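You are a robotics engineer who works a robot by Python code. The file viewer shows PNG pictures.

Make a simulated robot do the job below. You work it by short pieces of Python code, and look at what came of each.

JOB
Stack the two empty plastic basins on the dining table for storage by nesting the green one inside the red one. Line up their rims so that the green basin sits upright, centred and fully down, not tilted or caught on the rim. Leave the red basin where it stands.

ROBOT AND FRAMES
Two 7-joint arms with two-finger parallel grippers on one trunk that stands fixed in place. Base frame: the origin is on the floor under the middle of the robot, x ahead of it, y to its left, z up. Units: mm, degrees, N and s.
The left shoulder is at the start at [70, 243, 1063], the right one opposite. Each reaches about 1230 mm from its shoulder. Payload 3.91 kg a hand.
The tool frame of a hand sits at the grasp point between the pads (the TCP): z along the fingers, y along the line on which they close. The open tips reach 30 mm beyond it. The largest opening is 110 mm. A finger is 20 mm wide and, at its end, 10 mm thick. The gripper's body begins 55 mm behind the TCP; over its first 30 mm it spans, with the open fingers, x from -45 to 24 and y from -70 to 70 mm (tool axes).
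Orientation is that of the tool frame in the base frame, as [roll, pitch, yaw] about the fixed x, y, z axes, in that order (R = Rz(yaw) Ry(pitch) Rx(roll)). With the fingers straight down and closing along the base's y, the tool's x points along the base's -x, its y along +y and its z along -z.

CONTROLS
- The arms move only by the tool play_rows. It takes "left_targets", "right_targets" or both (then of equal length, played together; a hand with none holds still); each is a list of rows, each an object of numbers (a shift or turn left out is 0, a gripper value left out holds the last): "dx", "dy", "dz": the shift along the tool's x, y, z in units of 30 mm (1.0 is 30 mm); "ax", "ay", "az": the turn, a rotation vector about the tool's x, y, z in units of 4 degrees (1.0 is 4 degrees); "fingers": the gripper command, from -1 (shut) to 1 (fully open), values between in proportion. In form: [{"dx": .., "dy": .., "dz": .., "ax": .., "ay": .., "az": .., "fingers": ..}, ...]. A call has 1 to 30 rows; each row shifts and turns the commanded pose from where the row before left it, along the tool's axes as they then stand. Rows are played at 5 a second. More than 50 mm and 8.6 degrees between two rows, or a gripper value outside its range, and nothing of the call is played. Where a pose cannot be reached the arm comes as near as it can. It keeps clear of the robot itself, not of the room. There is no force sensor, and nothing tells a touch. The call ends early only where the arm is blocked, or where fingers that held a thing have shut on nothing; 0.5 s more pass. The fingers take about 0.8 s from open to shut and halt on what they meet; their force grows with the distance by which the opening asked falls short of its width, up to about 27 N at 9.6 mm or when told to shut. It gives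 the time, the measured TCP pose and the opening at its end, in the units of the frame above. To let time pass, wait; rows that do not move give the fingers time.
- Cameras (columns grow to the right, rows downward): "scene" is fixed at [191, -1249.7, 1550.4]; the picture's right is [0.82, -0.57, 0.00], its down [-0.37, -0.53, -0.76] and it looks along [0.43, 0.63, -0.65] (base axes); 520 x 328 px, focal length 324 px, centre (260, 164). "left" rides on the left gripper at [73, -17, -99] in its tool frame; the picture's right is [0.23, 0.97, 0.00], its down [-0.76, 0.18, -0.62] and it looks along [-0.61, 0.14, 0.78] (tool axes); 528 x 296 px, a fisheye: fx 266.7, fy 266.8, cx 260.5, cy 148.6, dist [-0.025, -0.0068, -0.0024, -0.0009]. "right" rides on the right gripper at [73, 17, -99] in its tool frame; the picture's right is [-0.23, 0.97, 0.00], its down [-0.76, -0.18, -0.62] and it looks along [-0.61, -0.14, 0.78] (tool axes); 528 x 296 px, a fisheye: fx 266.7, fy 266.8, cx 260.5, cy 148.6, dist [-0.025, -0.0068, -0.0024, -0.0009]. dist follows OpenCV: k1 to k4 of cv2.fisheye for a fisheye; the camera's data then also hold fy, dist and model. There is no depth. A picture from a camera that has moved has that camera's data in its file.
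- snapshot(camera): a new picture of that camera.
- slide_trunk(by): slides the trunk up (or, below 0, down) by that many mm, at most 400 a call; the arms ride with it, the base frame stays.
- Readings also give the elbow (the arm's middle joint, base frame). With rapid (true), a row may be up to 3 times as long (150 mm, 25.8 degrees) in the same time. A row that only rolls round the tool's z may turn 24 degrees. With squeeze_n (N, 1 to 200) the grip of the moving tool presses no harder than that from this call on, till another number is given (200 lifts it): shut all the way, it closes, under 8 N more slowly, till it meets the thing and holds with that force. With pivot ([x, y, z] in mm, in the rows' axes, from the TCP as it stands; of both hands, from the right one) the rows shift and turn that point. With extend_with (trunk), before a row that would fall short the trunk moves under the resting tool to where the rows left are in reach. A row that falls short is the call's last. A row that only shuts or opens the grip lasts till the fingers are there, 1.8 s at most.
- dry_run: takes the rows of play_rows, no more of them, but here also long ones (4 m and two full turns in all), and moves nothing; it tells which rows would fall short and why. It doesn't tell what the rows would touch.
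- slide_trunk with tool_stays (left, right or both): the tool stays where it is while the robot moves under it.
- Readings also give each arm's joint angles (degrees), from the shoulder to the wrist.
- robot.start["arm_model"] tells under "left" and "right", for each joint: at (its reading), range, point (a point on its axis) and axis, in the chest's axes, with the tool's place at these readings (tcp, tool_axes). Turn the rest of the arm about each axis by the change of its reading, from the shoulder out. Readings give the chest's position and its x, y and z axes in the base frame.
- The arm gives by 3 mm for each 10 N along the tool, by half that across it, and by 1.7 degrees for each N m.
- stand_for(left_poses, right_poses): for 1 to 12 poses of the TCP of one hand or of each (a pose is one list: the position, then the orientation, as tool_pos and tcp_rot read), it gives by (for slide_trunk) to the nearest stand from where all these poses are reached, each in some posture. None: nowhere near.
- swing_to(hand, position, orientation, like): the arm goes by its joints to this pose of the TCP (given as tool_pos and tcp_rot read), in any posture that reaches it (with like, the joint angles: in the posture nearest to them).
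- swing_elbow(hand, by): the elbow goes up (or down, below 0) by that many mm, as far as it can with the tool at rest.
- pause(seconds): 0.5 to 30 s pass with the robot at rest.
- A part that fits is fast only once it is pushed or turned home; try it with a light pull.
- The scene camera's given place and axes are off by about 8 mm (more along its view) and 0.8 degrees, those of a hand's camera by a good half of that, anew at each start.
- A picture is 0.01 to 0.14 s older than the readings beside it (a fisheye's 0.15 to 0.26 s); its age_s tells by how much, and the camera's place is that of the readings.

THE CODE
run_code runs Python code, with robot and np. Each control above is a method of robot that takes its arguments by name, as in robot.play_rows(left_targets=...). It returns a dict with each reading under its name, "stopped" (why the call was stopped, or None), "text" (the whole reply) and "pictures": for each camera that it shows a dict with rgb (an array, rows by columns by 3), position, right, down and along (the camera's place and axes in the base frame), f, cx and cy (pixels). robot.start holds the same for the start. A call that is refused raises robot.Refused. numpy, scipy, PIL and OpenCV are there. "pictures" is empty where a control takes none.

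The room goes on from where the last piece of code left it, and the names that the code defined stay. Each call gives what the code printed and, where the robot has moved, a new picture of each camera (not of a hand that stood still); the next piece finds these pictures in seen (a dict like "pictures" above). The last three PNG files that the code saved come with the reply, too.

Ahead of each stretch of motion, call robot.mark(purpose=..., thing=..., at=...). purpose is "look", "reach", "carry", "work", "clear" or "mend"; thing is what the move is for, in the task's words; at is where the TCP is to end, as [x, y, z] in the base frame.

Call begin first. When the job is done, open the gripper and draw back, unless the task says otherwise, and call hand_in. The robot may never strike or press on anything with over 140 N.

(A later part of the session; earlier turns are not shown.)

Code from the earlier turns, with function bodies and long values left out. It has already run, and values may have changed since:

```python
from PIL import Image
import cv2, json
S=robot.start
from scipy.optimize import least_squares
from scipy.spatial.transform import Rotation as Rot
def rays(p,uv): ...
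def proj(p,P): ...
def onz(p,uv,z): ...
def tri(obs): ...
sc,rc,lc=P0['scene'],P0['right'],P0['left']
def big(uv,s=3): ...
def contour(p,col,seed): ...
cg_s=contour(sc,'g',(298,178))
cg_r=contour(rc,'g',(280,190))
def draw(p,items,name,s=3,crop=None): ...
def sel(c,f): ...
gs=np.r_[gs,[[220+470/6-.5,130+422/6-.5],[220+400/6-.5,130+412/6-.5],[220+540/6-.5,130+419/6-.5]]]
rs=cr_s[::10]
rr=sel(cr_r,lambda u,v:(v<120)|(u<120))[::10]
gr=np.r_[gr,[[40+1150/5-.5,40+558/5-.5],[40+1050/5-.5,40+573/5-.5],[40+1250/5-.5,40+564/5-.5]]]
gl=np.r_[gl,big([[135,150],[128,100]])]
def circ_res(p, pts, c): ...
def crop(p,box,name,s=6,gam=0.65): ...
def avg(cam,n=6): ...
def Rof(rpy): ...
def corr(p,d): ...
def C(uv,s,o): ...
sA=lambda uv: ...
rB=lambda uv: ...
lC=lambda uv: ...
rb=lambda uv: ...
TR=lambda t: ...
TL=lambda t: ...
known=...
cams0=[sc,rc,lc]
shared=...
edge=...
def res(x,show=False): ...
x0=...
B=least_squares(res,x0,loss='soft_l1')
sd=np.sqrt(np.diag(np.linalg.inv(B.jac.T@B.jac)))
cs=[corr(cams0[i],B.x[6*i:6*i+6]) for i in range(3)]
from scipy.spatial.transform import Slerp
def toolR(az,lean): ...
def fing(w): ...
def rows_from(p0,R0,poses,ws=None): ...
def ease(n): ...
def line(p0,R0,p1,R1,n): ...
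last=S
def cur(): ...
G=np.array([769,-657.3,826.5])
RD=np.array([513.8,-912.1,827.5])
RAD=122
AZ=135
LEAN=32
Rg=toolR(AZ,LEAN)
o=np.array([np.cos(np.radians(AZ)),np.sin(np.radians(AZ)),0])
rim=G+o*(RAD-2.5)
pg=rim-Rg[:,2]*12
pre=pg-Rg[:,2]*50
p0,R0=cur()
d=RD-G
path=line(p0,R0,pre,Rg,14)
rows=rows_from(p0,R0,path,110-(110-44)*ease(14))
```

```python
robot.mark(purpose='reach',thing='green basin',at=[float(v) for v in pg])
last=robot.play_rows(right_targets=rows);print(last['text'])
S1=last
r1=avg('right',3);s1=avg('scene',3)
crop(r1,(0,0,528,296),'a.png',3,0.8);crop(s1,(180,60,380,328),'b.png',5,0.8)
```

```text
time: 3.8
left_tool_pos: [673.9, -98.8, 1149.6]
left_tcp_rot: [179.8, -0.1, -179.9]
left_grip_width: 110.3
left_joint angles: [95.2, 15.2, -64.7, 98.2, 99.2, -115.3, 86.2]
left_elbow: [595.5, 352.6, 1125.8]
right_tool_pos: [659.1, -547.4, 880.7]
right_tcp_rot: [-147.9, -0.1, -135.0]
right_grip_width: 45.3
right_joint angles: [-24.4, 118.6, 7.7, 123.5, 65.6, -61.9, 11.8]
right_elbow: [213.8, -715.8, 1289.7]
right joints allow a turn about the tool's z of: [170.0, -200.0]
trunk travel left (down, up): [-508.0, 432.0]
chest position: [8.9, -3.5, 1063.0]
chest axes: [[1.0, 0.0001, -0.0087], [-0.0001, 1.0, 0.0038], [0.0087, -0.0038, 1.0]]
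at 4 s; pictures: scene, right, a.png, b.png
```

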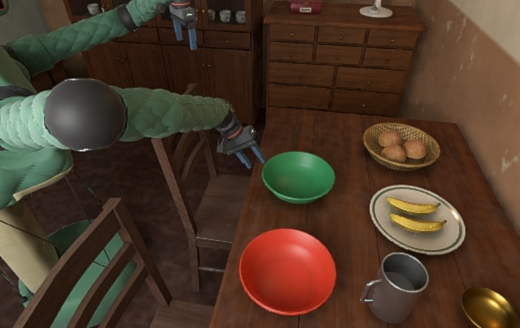

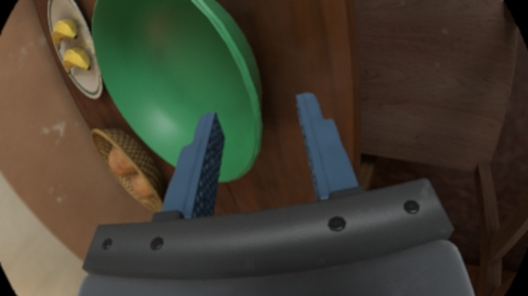

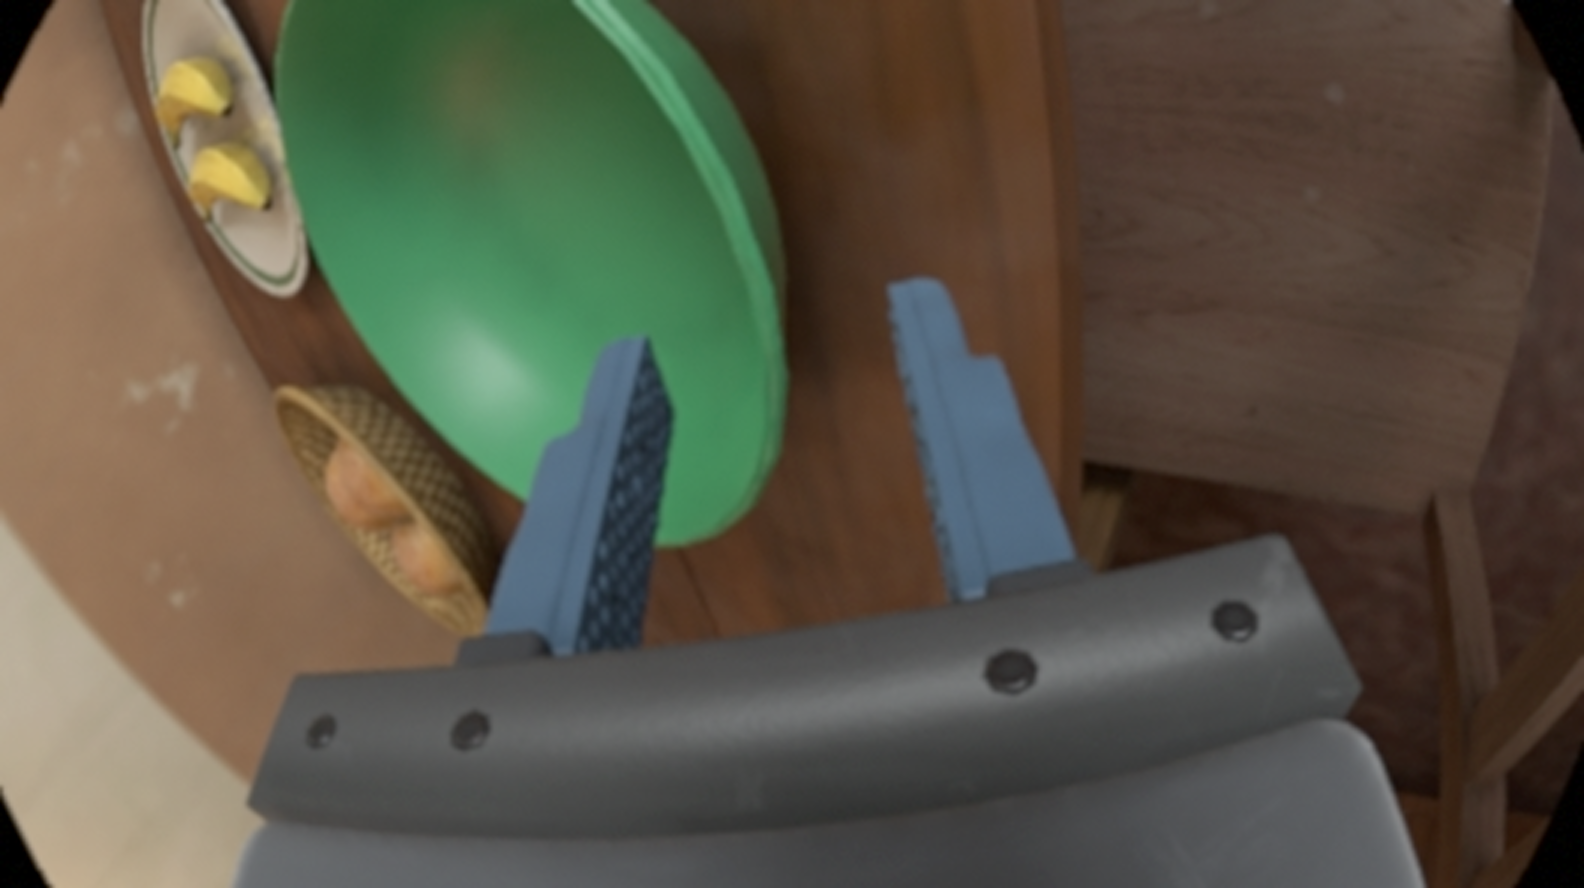

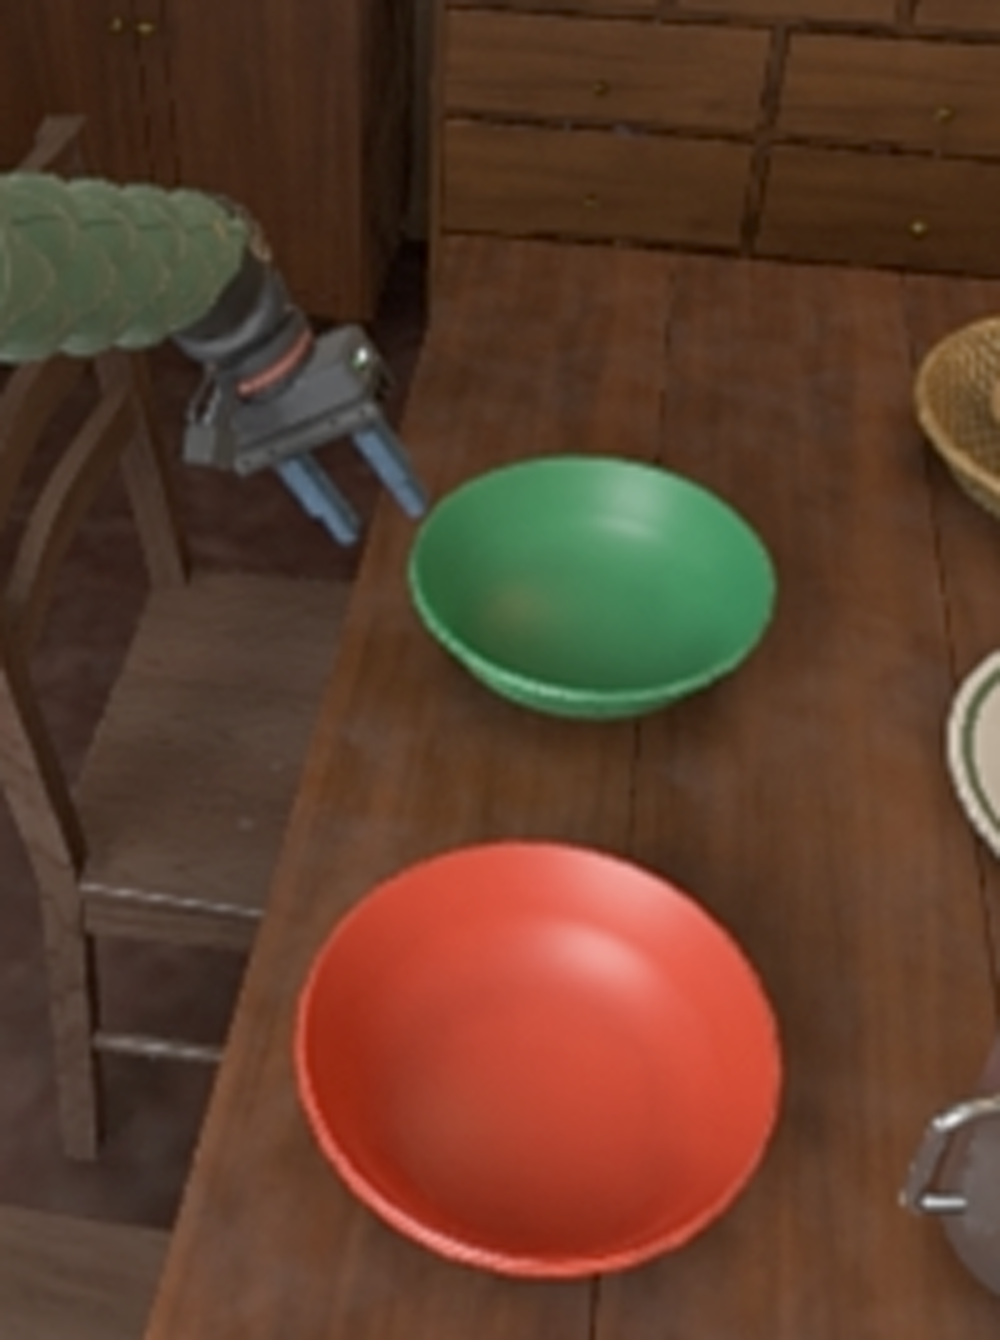

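```python
sn=robot.snapshot(camera='right');print(sn['text'])
r1=avg('right',8)
def circ(c,n=360,R=np.eye(3)):
    a=np.linspace(0,2*np.pi,n,endpoint=False); return np.array(c[:3])+np.c_[c[3]*np.cos(a),c[3]*np.sin(a),0*a]@R.T
r1c=corr(r1,B.x[6:12])
draw(r1,[(proj(r1c,circ(B.x[18:22])),(255,255,0))],'a.png',5,(70,0,370,230))
crop(r1,(170,0,310,190),'b.png',7,1.0)
```

```text
taken
at 4 s; pictures: a.png, b.png
```

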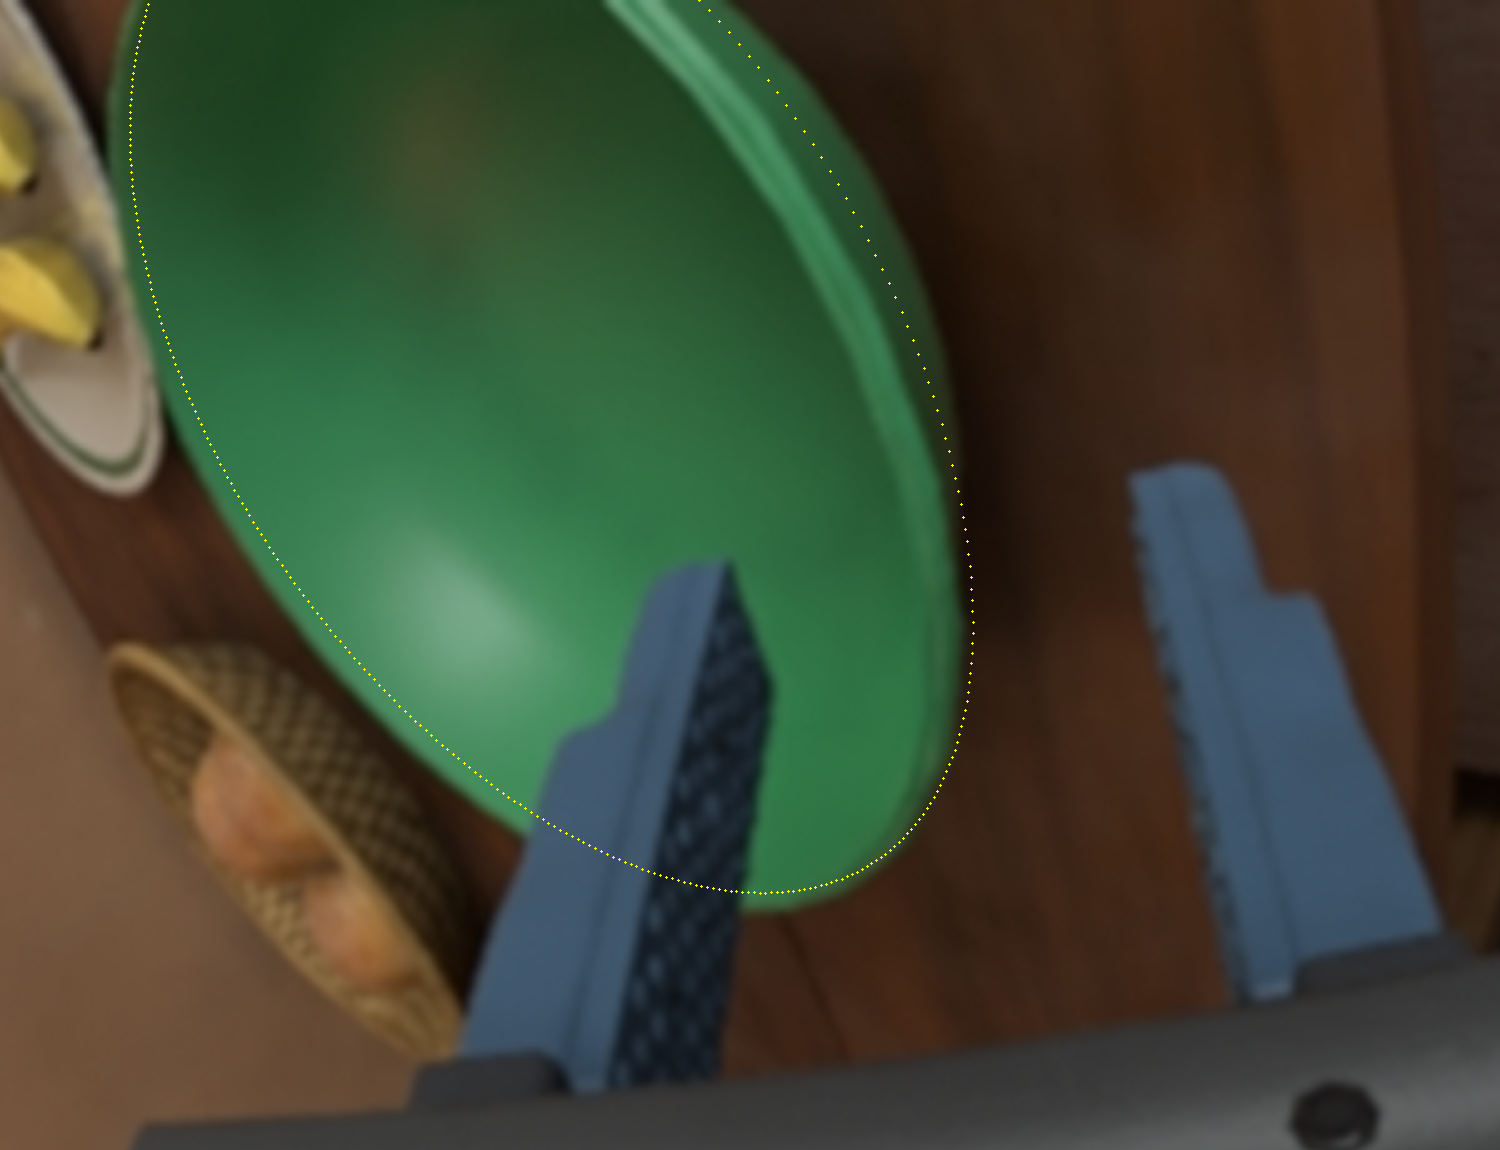

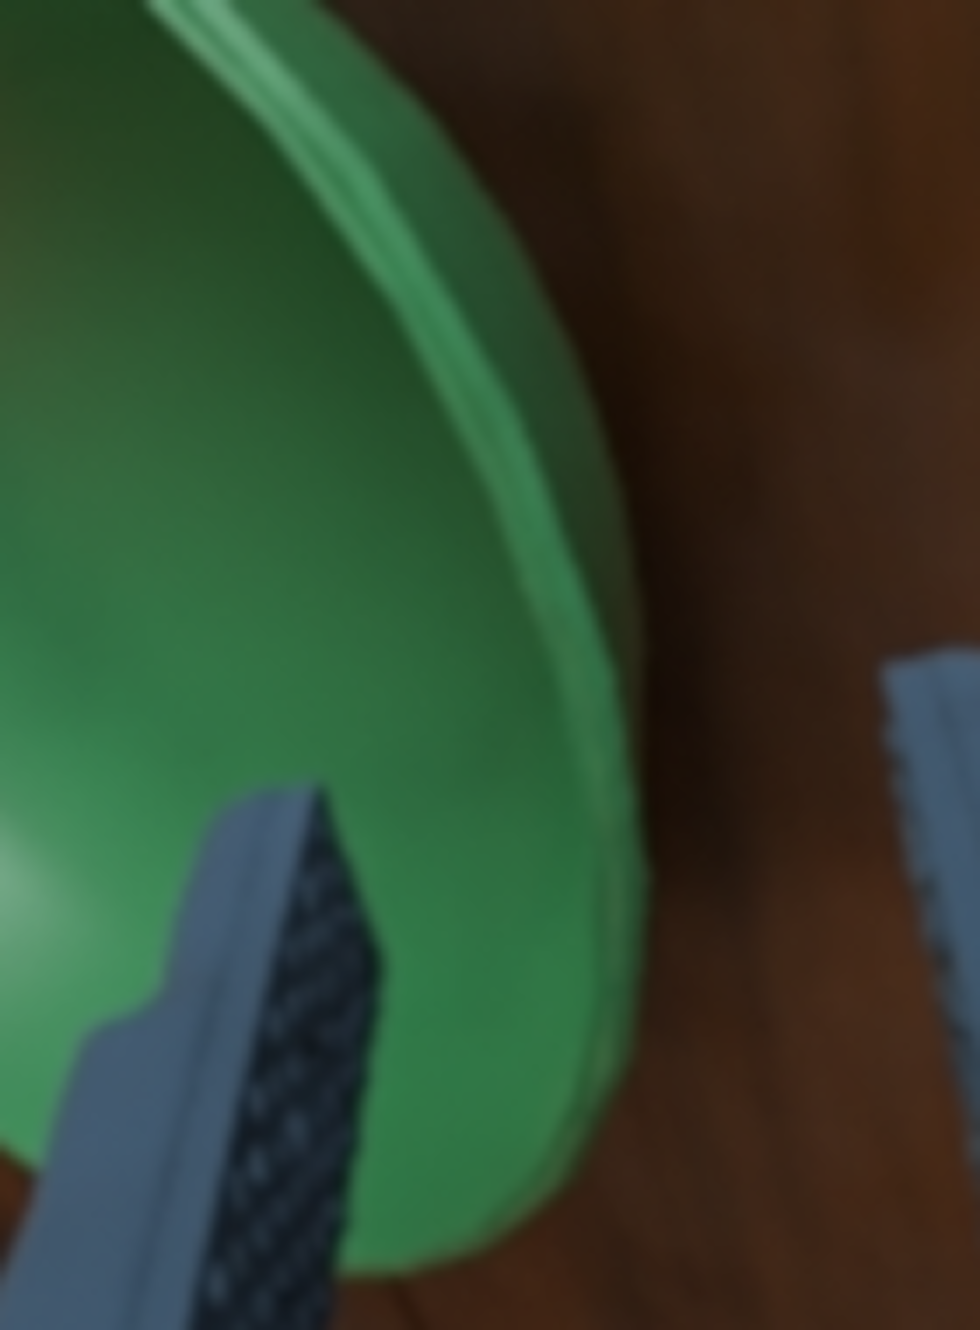

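```python
print(r1['position'],S1['right_tool_pos']+Rof(S1['right_tcp_rot'])@np.array([73,17,-99]), Rof(S['right_tcp_rot']).T@(rc['position']-S['right_tool_pos']))
A5=lambda uv:C(uv,5,(70,0));B7=lambda uv:C(uv,7,(170,0));s5=lambda uv:C(uv,5,(180,60))
g1=np.r_[A5([(135,5),(110,90),(110,170),(130,280),(165,400),(215,495),(280,595),(350,680),(430,765),(520,832)]),
 B7([(232,5),(300,80),(368,160),(440,285),(510,405),(565,545),(612,675),(648,875),(635,1050),(570,1185),(480,1255),(370,1277)])]
sil=B7([(322,3),(410,92),(470,175),(520,245),(575,360),(620,480),(642,600),(640,700)])
T1=lambda t:np.array(S1['right_tool_pos'])+Rof(S1['right_tcp_rot'])@np.array(t,float)
def res2(x,show=False):
    c1=corr(r1,x[6:12]);c0=corr(sc,x[:6])
    out=[circ_res(c1,g1,x[18:22]-[0,0,0,0.5])/0.8,
     (proj(c1,T1((10,22.5,30)))[0]-A5((1128,476)))/2.5,(proj(c1,T1((10,-22.5,30)))[0]-A5((730,560)))/2.5,(proj(c1,T1((-10,-22.5,30)))[0]-A5((775,688)))/2.5,
     (proj(c0,T1((10,26,30)))[0]-s5((349,545)))/0.7,(proj(c0,T1((10,-26,30)))[0]-s5((419,518)))/0.7]
    if show:
        for o_ in out: print(o_.round(1))
    return np.r_[res(x,show),np.concatenate(out)]
B2=least_squares(res2,B.x,loss='soft_l1');res2(B2.x,True)
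sd=np.sqrt(np.diag(np.linalg.inv(B2.jac.T@B2.jac)))
print(B2.x[:18].reshape(3,6).round(2)); print(B2.x[18:26].round(1),sd[18:26].round(1)); print(B2.x[26:29].round(1),sd[26:29].round(1))
r1c=corr(r1,B2.x[6:12]);cs=[corr(cams0[i],B2.x[6*i:6*i+6]) for i in range(3)]
g=B2.x[18:22]
for dz in range(0,85,5):
    print(dz,[np.linalg.norm(onz(c,pts,g[2]-dz)[:,:2]-g[:2],axis=1).min().round(1) for c,pts in [(r1c,np.r_[sil,g1[17:]]),(cs[0],cg_s),(cs[1],sel(cg_r,lambda u,v:v<190))]])
```

```text
[ 559.5 -551.9  955.5] [ 560.1907409  -551.54347009  955.65858936] [ 74.77215029  17.37201021 -98.5394784 ]
[ 1.  -0.6 -0.3  0.4 -0.7  0.   0.1  0.2 -1.1 -1.  -0.4 -0.2 -0.8  0.9  0.2  1.1  0.1 -0.4 -0.3 -0.  -0.3 -0.1]
[-1.3 -0.3]
[-0.5 -0.7]
[-0.1 -0.1]
[ 1.3 -0.9]
[-0.1 -0.3]
6 0.82 [ 0.1 -1.3  0.6  0.7  0.9  0.8]
6 1.48 [ 0.  -1.1 -1.4 -1.4  2.8 -0.4]
6 1.1 [-0.3  0.3 -0.   2.2  0.3 -1.5]
28 0.58 [ 0.5  0.6 -0.5 -0.2  0.4 -0.  -0.6 -0.6  0.3  0.1  0.6  0.  -1.4  0.  -1.2  0.5 -0.1 -0.6  0.2  1.5  0.4 -0.6  0.2  0.4  0.1 -0.3 -0.2  0.4]
64 0.18 
51 0.33 
46 0.54 
106 0.14 
92 0.26 
2 0.89 [1.2 0.3]
2 0.88 [ 0.9 -0.8]
4 0.25 [-0.4  0.1 -0.1  0.2]
4 0.74 [-1.3  0.5 -0.1  0.4]
4 0.09 [-0.1  0.1 -0.   0.1]
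4 0.03 [-0.  0. -0.  0.]
3 0.2 [-0.2  0.3  0.1]
2 1.28 [-0.3 -1.8]
4 0.55 [ 0.   1.   0.3 -0.3]
4 1.16 [-1.1  1.3  1.5  0.6]
[[ 0.43 -6.58  5.1   0.36  0.43  0.39]
 [ 0.15 -3.36 -5.66 -0.42  0.83 -0.11]
 [-0.79  0.95 -0.    0.65  0.1  -0.44]]
[ 768.8 -654.2  830.6  122.   516.4 -907.5  830.3  121.8] [1.7 0.8 1.3 0.5 1.7 1.4 1.9 0.6]
[1027.2 -154.5  759.1] [4.8 2.8 3.8]
0 [np.float64(121.5), np.float64(120.3), np.float64(120.4)]
5 [np.float64(118.7), np.float64(119.7), np.float64(118.9)]
10 [np.float64(115.8), np.float64(116.7), np.float64(115.8)]
15 [np.float64(112.9), np.float64(113.6), np.float64(112.7)]
20 [np.float64(109.5), np.float64(110.1), np.float64(109.8)]
25 [np.float64(106.1), np.float64(106.5), np.float64(106.4)]
30 [np.float64(102.9), np.float64(102.8), np.float64(102.8)]
35 [np.float64(99.9), np.float64(99.3), np.float64(99.1)]
40 [np.float64(97.1), np.float64(95.4), np.float64(95.5)]
45 [np.float64(93.0), np.float64(91.4), np.float64(91.9)]
50 [np.float64(88.8), np.float64(87.4), np.float64(88.4)]
55 [np.float64(84.6), np.float64(83.0), np.float64(84.9)]
60 [np.float64(80.4), np.float64(78.3), np.float64(81.0)]
65 [np.float64(76.3), np.float64(73.5), np.float64(77.2)]
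70 [np.float64(72.1), np.float64(68.8), np.float64(73.3)]
75 [np.float64(68.0), np.float64(64.0), np.float64(69.2)]
80 [np.float64(63.9), np.float64(59.2), np.float64(65.2)]
at 4 s; pictures: none, as the robot has not moved
```

```python
G=np.array([768.8,-654.2,830.8]);RD=np.array([516.4,-907.5,830.6]);RAD=121.5
LEAN=31;Rg=toolR(AZ,LEAN)
rim=G+o*(RAD-2.2)+[0,0,0.5]
pg=rim-Rg[:,2]*12
p0,R0=cur()
rows=rows_from(p0,R0,line(p0,R0,pg,Rg,6),45-(45-28)*ease(6))
robot.mark(purpose='reach',thing='green basin',at=[float(v) for v in pg])
last=robot.play_rows(right_targets=rows);print(pg);print(last['text'])
S2=last
r2=avg('right',4);s2=avg('scene',4)
r2c=corr(r2,B2.x[6:12])
draw(r2,[(proj(r2c,circ(np.r_[G,RAD])),(255,255,0))],'a.png',4,(30,0,400,260))
```

```text
[ 680.07191802 -565.47191802  841.58600761]
time: 5.4
left_tool_pos: [673.8, -98.7, 1149.7]
left_tcp_rot: [179.8, -0.1, -179.9]
left_grip_width: 110.3
left_joint angles: [95.2, 15.2, -64.7, 98.3, 99.2, -115.3, 86.3]
left_elbow: [595.5, 352.6, 1125.8]
right_tool_pos: [681.9, -566.2, 842.1]
right_tcp_rot: [-148.7, 0.2, -135.2]
right_grip_width: 29.0
right_joint angles: [-30.6, 118.7, 9.2, 119.3, 64.3, -58.2, 11.6]
right_elbow: [234.1, -714.5, 1271.4]
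right joints allow a turn about the tool's z of: [170.0, -200.0]
trunk travel left (down, up): [-508.0, 432.0]
chest position: [9.1, -3.6, 1063.0]
chest axes: [[1.0, 0.0, -0.0089], [0.0, 1.0, 0.0039], [0.0089, -0.0039, 1.0]]
at 5 s; pictures: scene, right, a.png
```

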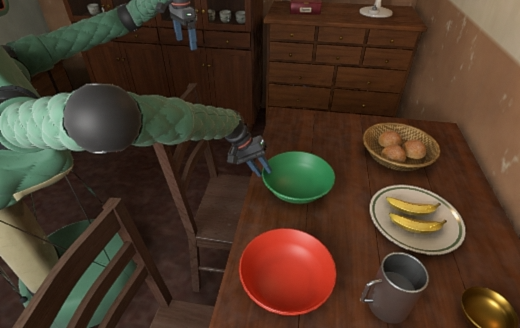

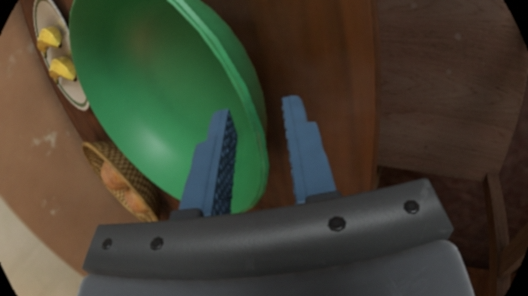

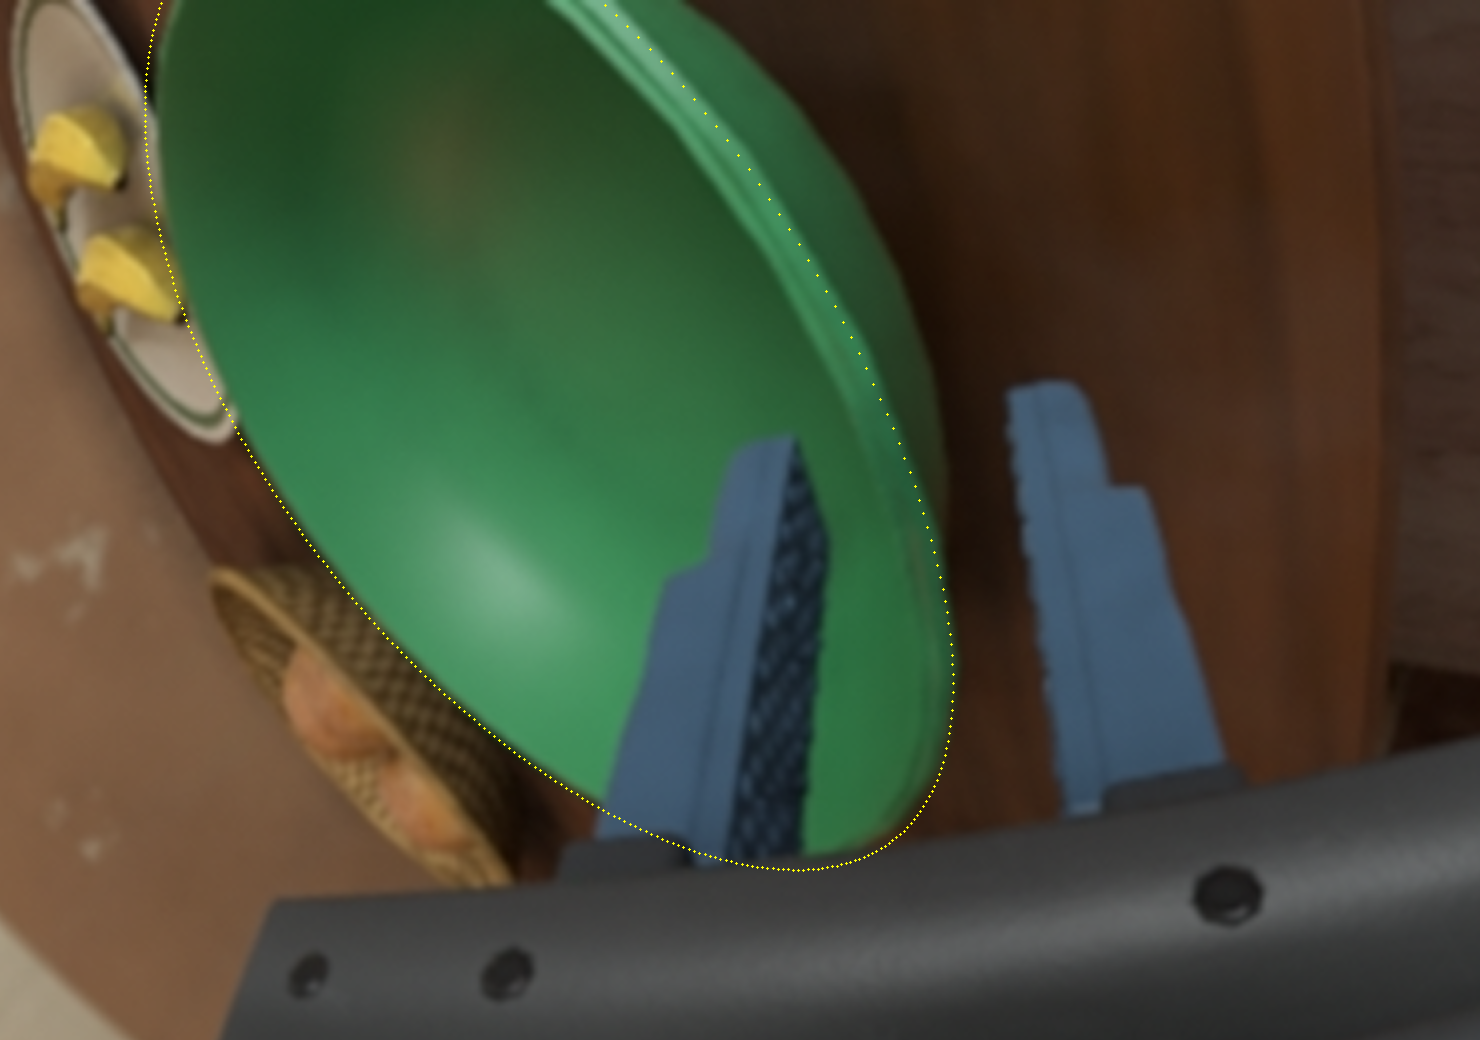

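```python
A4=lambda uv:C(uv,4,(30,0))
c2=contour(r2,'g',(150,60))
far2=sel(c2,lambda u,v:(u<178)&(v>2)&((u<100)|(v>100)))[::40]
near2=A4([(612,3),(680,78),(748,152),(808,255),(865,352),(900,450),(955,660),(945,745),(920,808)])
g2=np.r_[far2,near2]
T2=lambda t:np.array(S2['right_tool_pos'])+Rof(S2['right_tcp_rot'])@np.array(t,float)
def res3(x,show=False):
    c2_=corr(corr(r2,x[6:12]),x[-6:])
    out=[circ_res(c2_,g2,x[18:22]-[0,0,0,0.5])/0.8,x[-6:]/[.6,.6,.6,.2,.2,.2]]
    if show: print(out[0].round(1),out[1].round(1))
    return np.r_[res2(x[:-6]),np.concatenate(out)]
B3=least_squares(res3,np.r_[B2.x,np.zeros(6)],loss='soft_l1');res3(B3.x,True)
print(B3.x[:18].reshape(3,6).round(2)); print(B3.x[18:29].round(1))
g=B3.x[18:22]
p,R=cur()
print('rim outer in tool',R.T@(g[:3]+o*(g[3]-.5)-p),'centre',R.T@(g[:3]-p))
r2c=corr(corr(r2,B3.x[6:12]),B3.x[-6:])
sil2=sel(c2,lambda u,v:(u>200)&(v>2)&((v<100)|(u>255)))
for dz in range(0,75,5):
    print(dz,np.linalg.norm(onz(r2c,sil2,g[2]-dz)[:,:2]-g[:2],axis=1).min().round(1),end='; ')
draw(r2,[(proj(r2c,circ(g-[0,0,0,.5])),(255,255,0)),(proj(r2c,[T2((x,y,z)) for x in(-10,10) for y in (-14.3,14.3) for z in (30,20,10,0)]),(255,0,0)),(sil2[::8],(0,255,255))],'a.png',4,(30,0,400,260))
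```

```text
[ 1.1 -0.2 -0.   0.8  1.1  0.5  0.3  0.1  0.4  0.   0.  -0.3 -0.3 -0.7 -0.4 -0.3 -0.3 -0.6 -0.4 -0.3  0.3  0.8 -0.4  0.6 -1.5  0.6 -0.7  1.4 -0.6  0.7  0.5] [-0.   0.4 -0.9  1.3 -0.2 -2.3]
[[ 0.09 -6.29  4.52  0.37  0.45  0.41]
 [ 0.35 -2.62 -6.28 -0.31  0.85 -0.09]
 [-0.87  0.78  0.07  0.59  0.14 -0.44]]
[ 769.2 -654.   830.3  122.2  516.2 -907.6  830.   121.9 1028.  -154.1  758.7]
rim outer in tool [ 0.34519174  4.33269116 11.23271063] centre [ -0.07951955 -99.62945955  74.44442409]
0 119.5; 5 118.1; 10 114.7; 15 110.8; 20 106.9; 25 103.1; 30 99.4; 35 95.9; 40 92.5; 45 89.3; 50 86.3; 55 83.5; 60 79.7; 65 75.5; 70 71.2;
at 5 s; pictures: a.png
```

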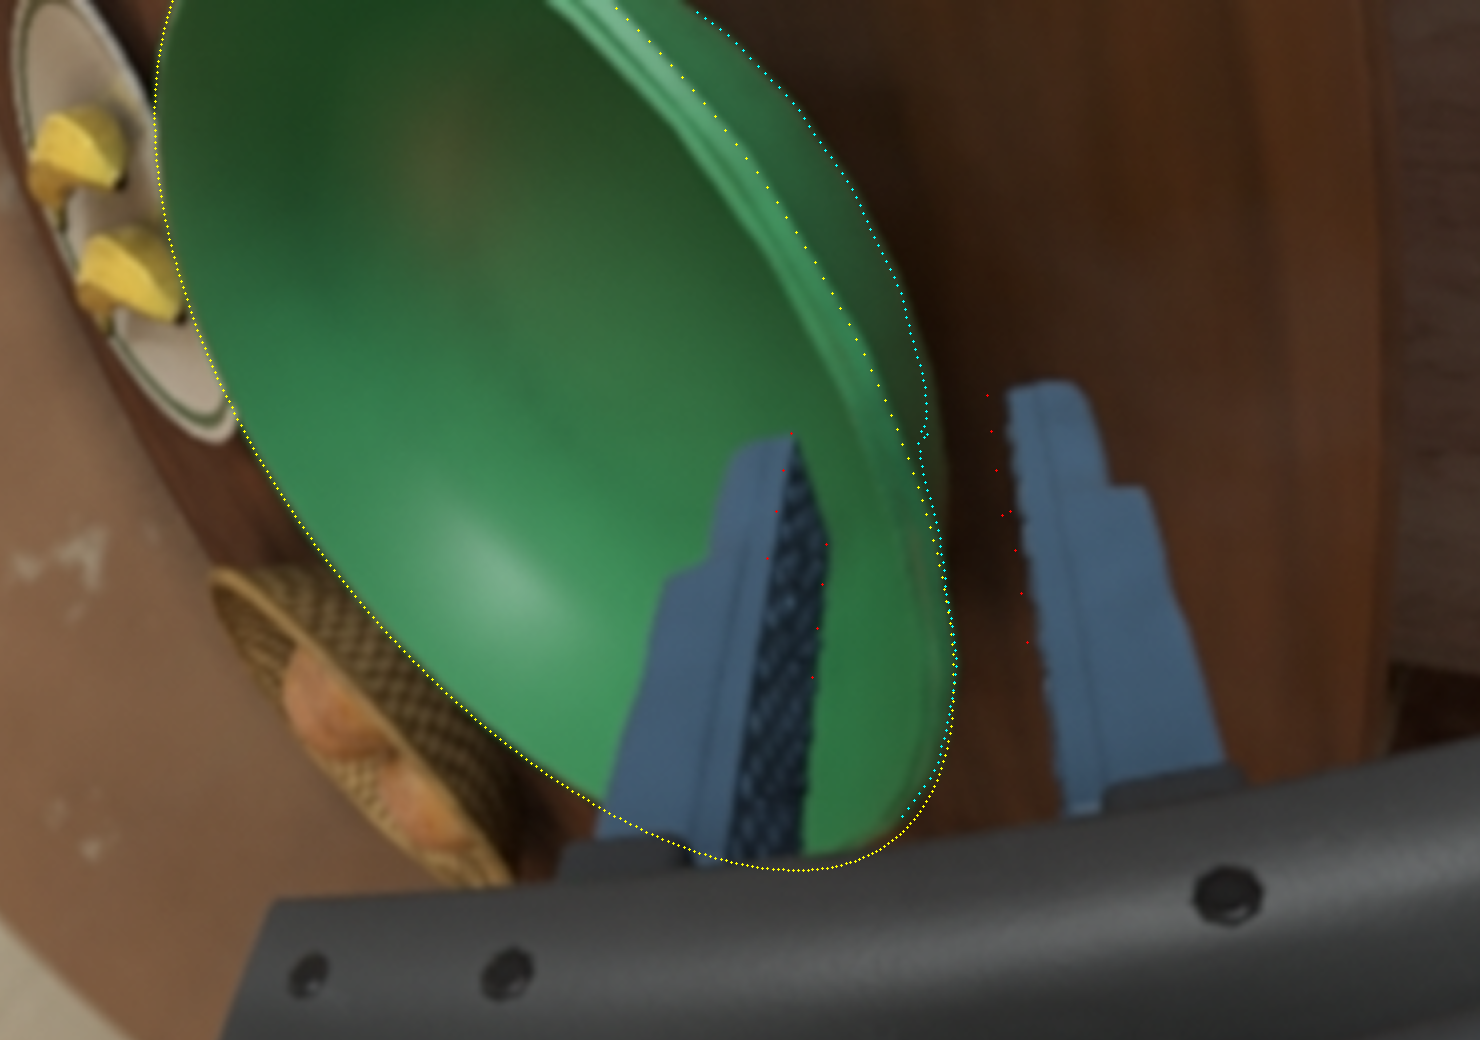

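```python
cmd_p=np.array([682.2,-567.6,840.0]);cmd_R=Rg.copy()
last=robot.play_rows(right_targets=[{'fingers':-1}]);print(last['text'])
S3=last; r3=avg('right',3); s3=avg('scene',3)
if 0.5<last['right_grip_width']<10:
    u=(RD-G);u[2]=0;u/=np.linalg.norm(u)
    p0,R0=cur()
    n=7;e=ease(n)
    path=[(p0+np.array([0,0,95])*s+u*40*s**2.5,Rg) for s in e]
    robot.mark(purpose='carry',thing='green basin',at=[float(v) for v in p0+(RD-G)+[0,0,24]])
    last=robot.play_rows(right_targets=rows_from(p0,Rg,path));print(last['text'])
    S4=last;r4=avg('right',6);s4=avg('scene',6)
    crop(r3,(0,0,528,296),'a.png',3,0.9);crop(r4,(0,0,528,296),'b.png',3,0.9);crop(s4,(180,60,380,328),'c.png',5,0.8)
```

```text
time: 6.2
left_tool_pos: [673.2, -97.2, 1150.2]
left_tcp_rot: [179.8, -0.1, -179.9]
left_grip_width: 110.3
left_joint angles: [95.2, 15.2, -64.7, 98.3, 99.2, -115.3, 86.3]
left_elbow: [595.5, 352.6, 1125.8]
right_tool_pos: [682.3, -566.3, 841.6]
right_tcp_rot: [-149.1, 0.2, -135.1]
right_grip_width: 5.3
right_joint angles: [-30.6, 118.7, 9.3, 119.2, 64.6, -58.1, 11.3]
right_elbow: [237.6, -717.0, 1271.5]
right joints allow a turn about the tool's z of: [170.0, -200.0]
trunk travel left (down, up): [-508.0, 432.0]
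chest position: [9.2, -3.7, 1062.9]
chest axes: [[1.0, 0.0, -0.009], [0.0, 1.0, 0.0039], [0.009, -0.0039, 1.0]]
time: 8.1
left_tool_pos: [673.4, -97.1, 1150.1]
left_tcp_rot: [179.8, -0.1, -179.9]
left_grip_width: 110.3
left_joint angles: [95.2, 15.2, -64.7, 98.2, 99.2, -115.3, 86.2]
left_elbow: [595.5, 352.6, 1125.8]
right_tool_pos: [653.7, -595.3, 935.4]
right_tcp_rot: [-149.1, 0.2, -135.1]
right_grip_width: 5.2
right_joint angles: [-11.9, 115.6, 1.4, 120.9, 72.7, -63.7, 0.1]
right_elbow: [155.1, -730.0, 1282.8]
right joints allow a turn about the tool's z of: [180.0, -180.0]
trunk travel left (down, up): [-508.0, 432.0]
chest position: [8.6, -3.8, 1062.9]
chest axes: [[1.0, 0.0002, -0.0084], [-0.0001, 1.0, 0.0041], [0.0084, -0.0041, 1.0]]
at 8 s; pictures: scene, right, a.png, b.png, c.png
```

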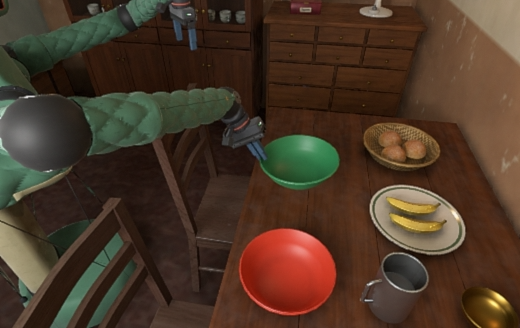

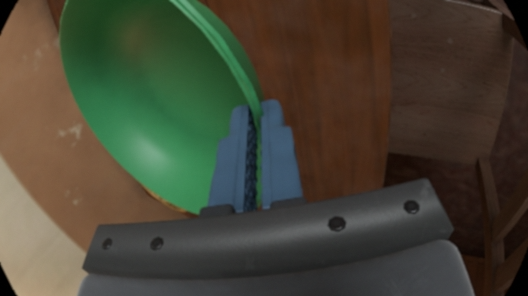

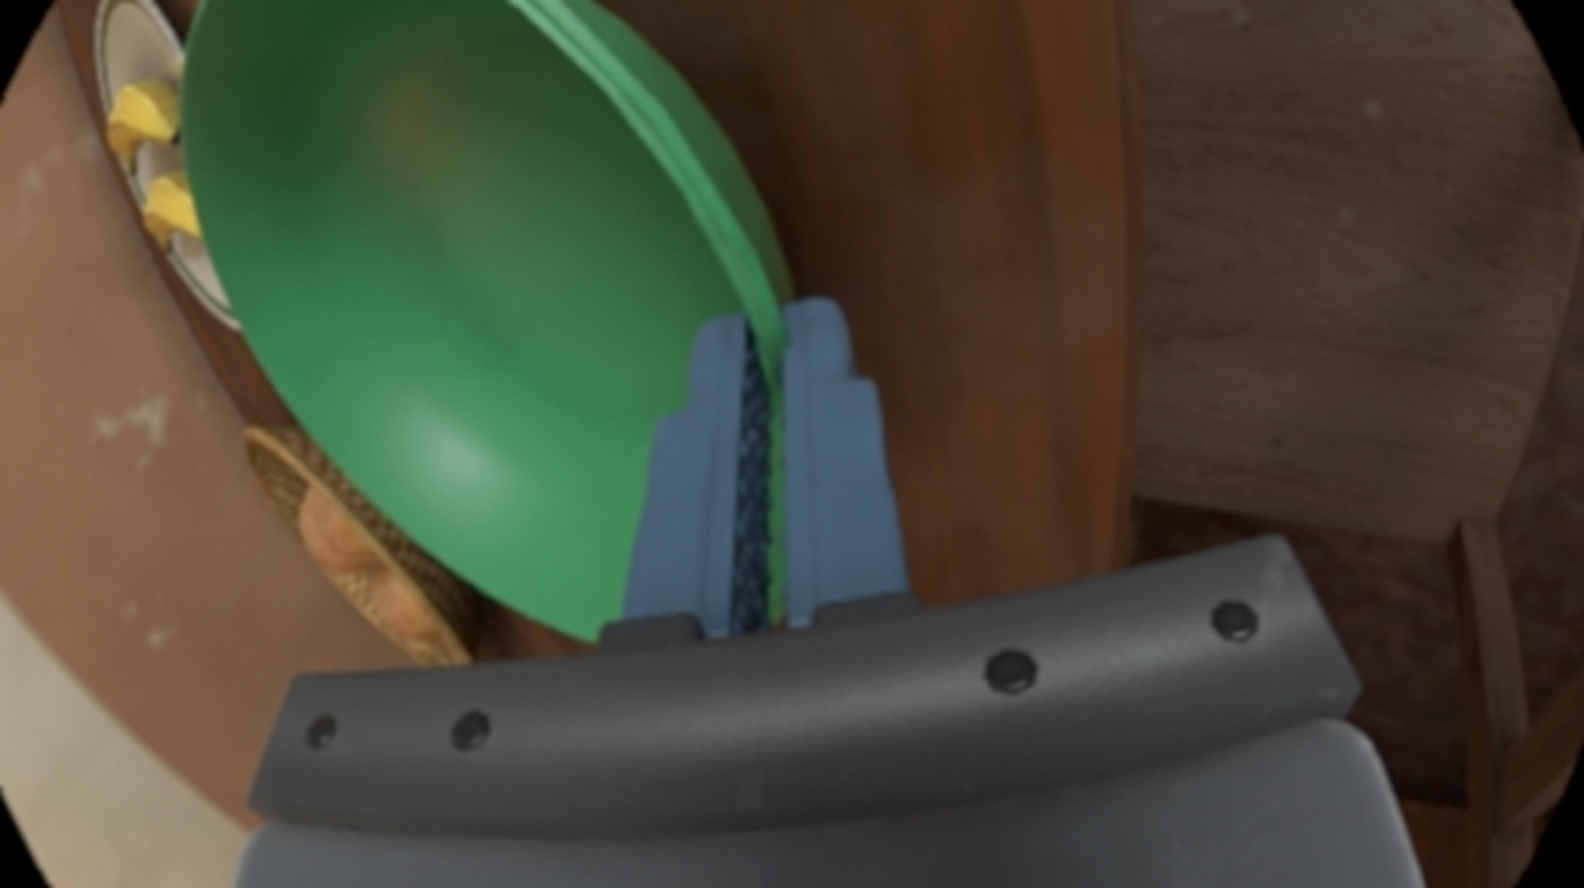

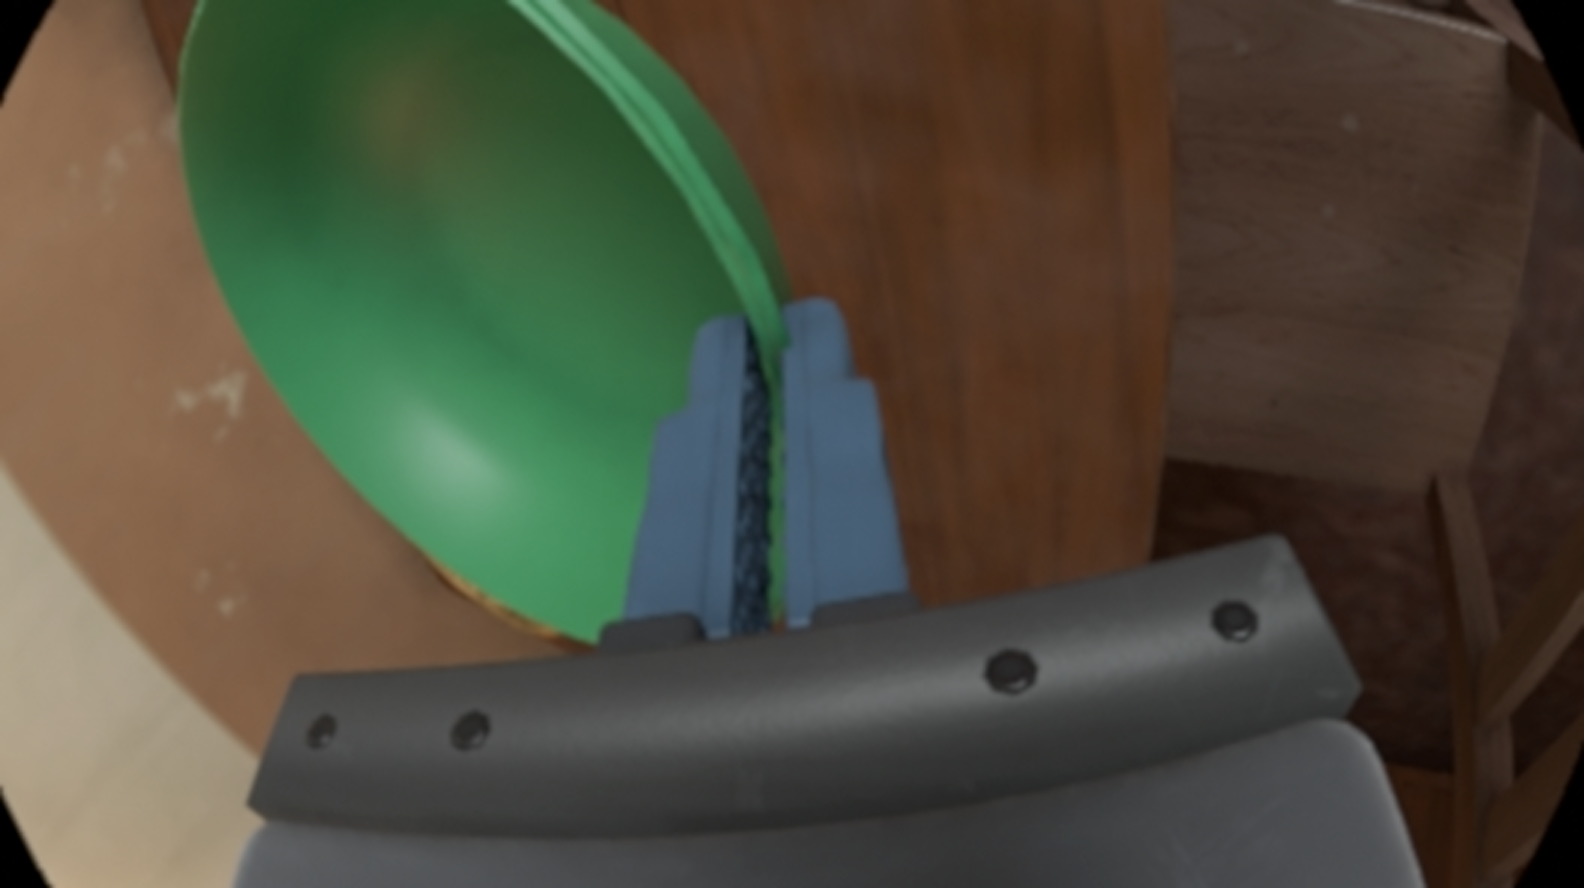

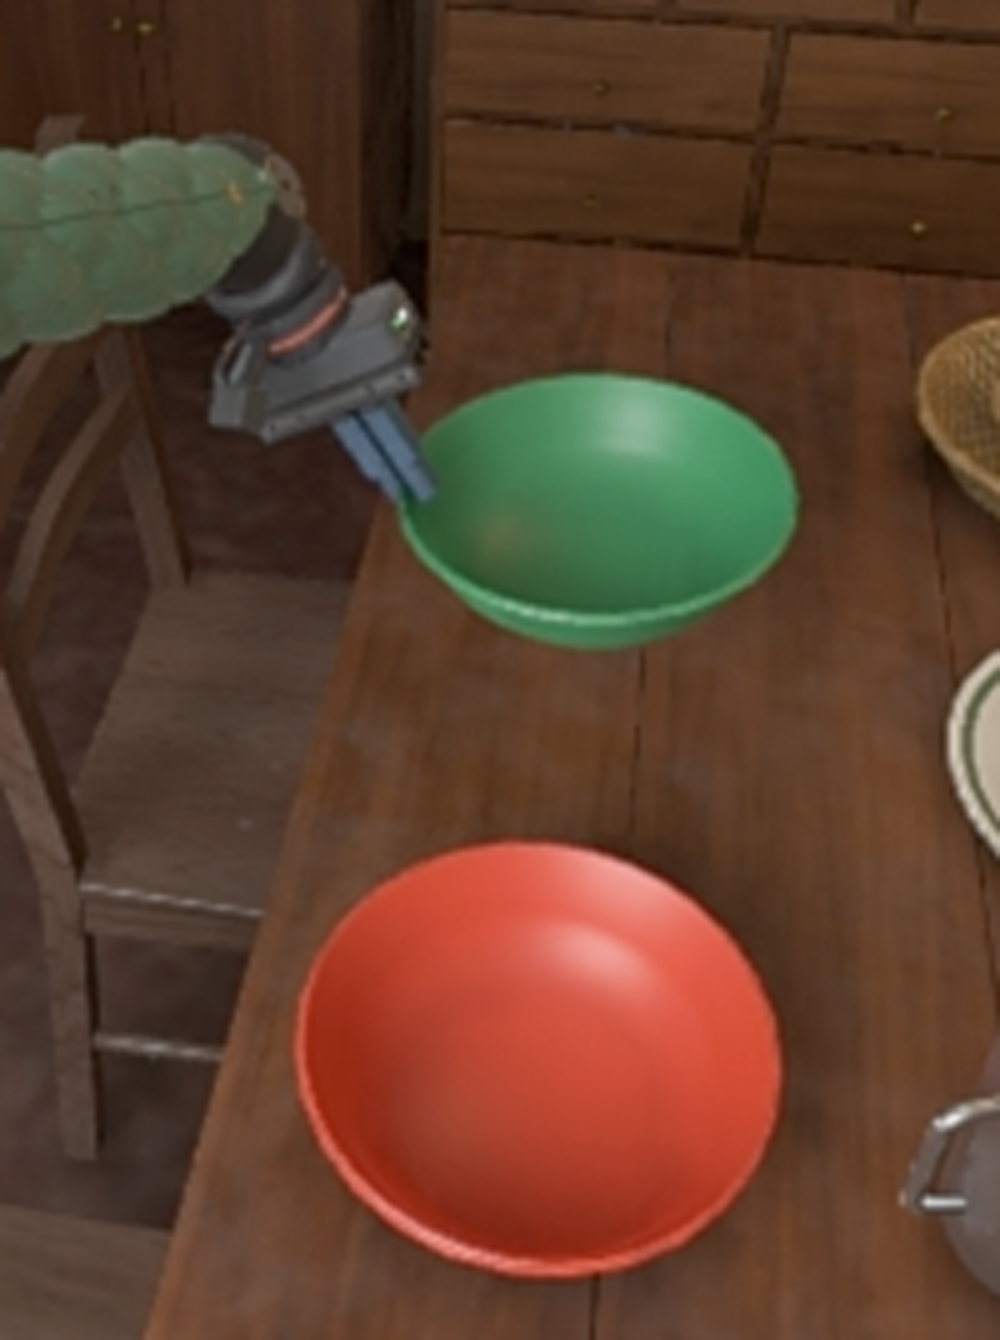

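```python
def tcirc_res(p,pts,c,rv,rad):
    R=Rot.from_rotvec(np.radians([rv[0],rv[1],0])).as_matrix()
    q=dict(p);q['position']=R.T@(p['position']-c)
    for k in('right','down','along'):q[k]=R.T@p[k]
    return circ_res(q,pts,np.array([0,0,0,rad]))
DS=B3.x[:6];DR=B3.x[6:12];RAD=122.0
s4c=corr(s4,DS);r4c=corr(r4,DR)
c=contour(s4,'g',(300,160))
gs4=np.r_[sel(c,lambda u,v:((u>268)&(v<160))|(u>330))[::8],s5([(403,530),(420,560),(520,618),(600,628),(680,617)])]
c=contour(r4,'g',(150,60))
gr4=np.r_[sel(c,lambda u,v:(u<195)&(v>2)&((u<100)|(v>100)))[::40],big([(562,3),(620,60),(673,122),(715,190),(748,243),(772,300)])]
def fit_t(obs,c0):
    r=least_squares(lambda x:np.concatenate([tcirc_res(p,pts,x[:3],x[3:5],rad)/sg for p,pts,rad,sg in obs]),np.r_[c0,0,0],loss='soft_l1')
    return r.x,np.std(r.fun)
p,R=cur()
for obs in ([(s4c,gs4,122.1,.4)],[(r4c,gr4,121.7,.8)],[(s4c,gs4,122.1,.4),(r4c,gr4,121.7,.8)]):
    x,e_=fit_t(obs,G+[-28,-28,100]); print(x.round(1),round(e_,2),'tool centre',(R.T@(x[:3]-p)).round(1),'tilt about tool x',(np.r_[x[3:5],0]@R[:,0]).round(1),'about radial',(np.r_[x[3:5],0]@o).round(1))
X4=x
Rt=Rot.from_rotvec(np.radians([x[3],x[4],0])).as_matrix()
print('rim in tool',R.T@(x[:3]+Rt@o*121.7-p))
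draw(r4,[(proj(r4c,circ(np.r_[x[:3],121.7],R=Rt)),(255,255,0)),(gr4,(255,0,0))],'a.png',4,(30,0,400,260))
```

```text
[ 743.7 -676.4  925.    -1.8   -3.7] 0.35 tool centre [ -6.4 -98.4  71.1] tilt about tool x 3.9 about radial -1.4
[ 740.8 -682.7  930.2   -2.3   -3. ] 0.31 tool centre [   0.  -103.2   67.8] tilt about tool x 3.7 about radial -0.5
[ 739.3 -681.   931.2   -2.2   -2.6] 0.62 tool centre [  -0.1 -101.8   65.8] tilt about tool x 3.3 about radial -0.3
rim in tool [0.09153311 6.09297795 9.48321557]
at 8 s; pictures: a.png
```

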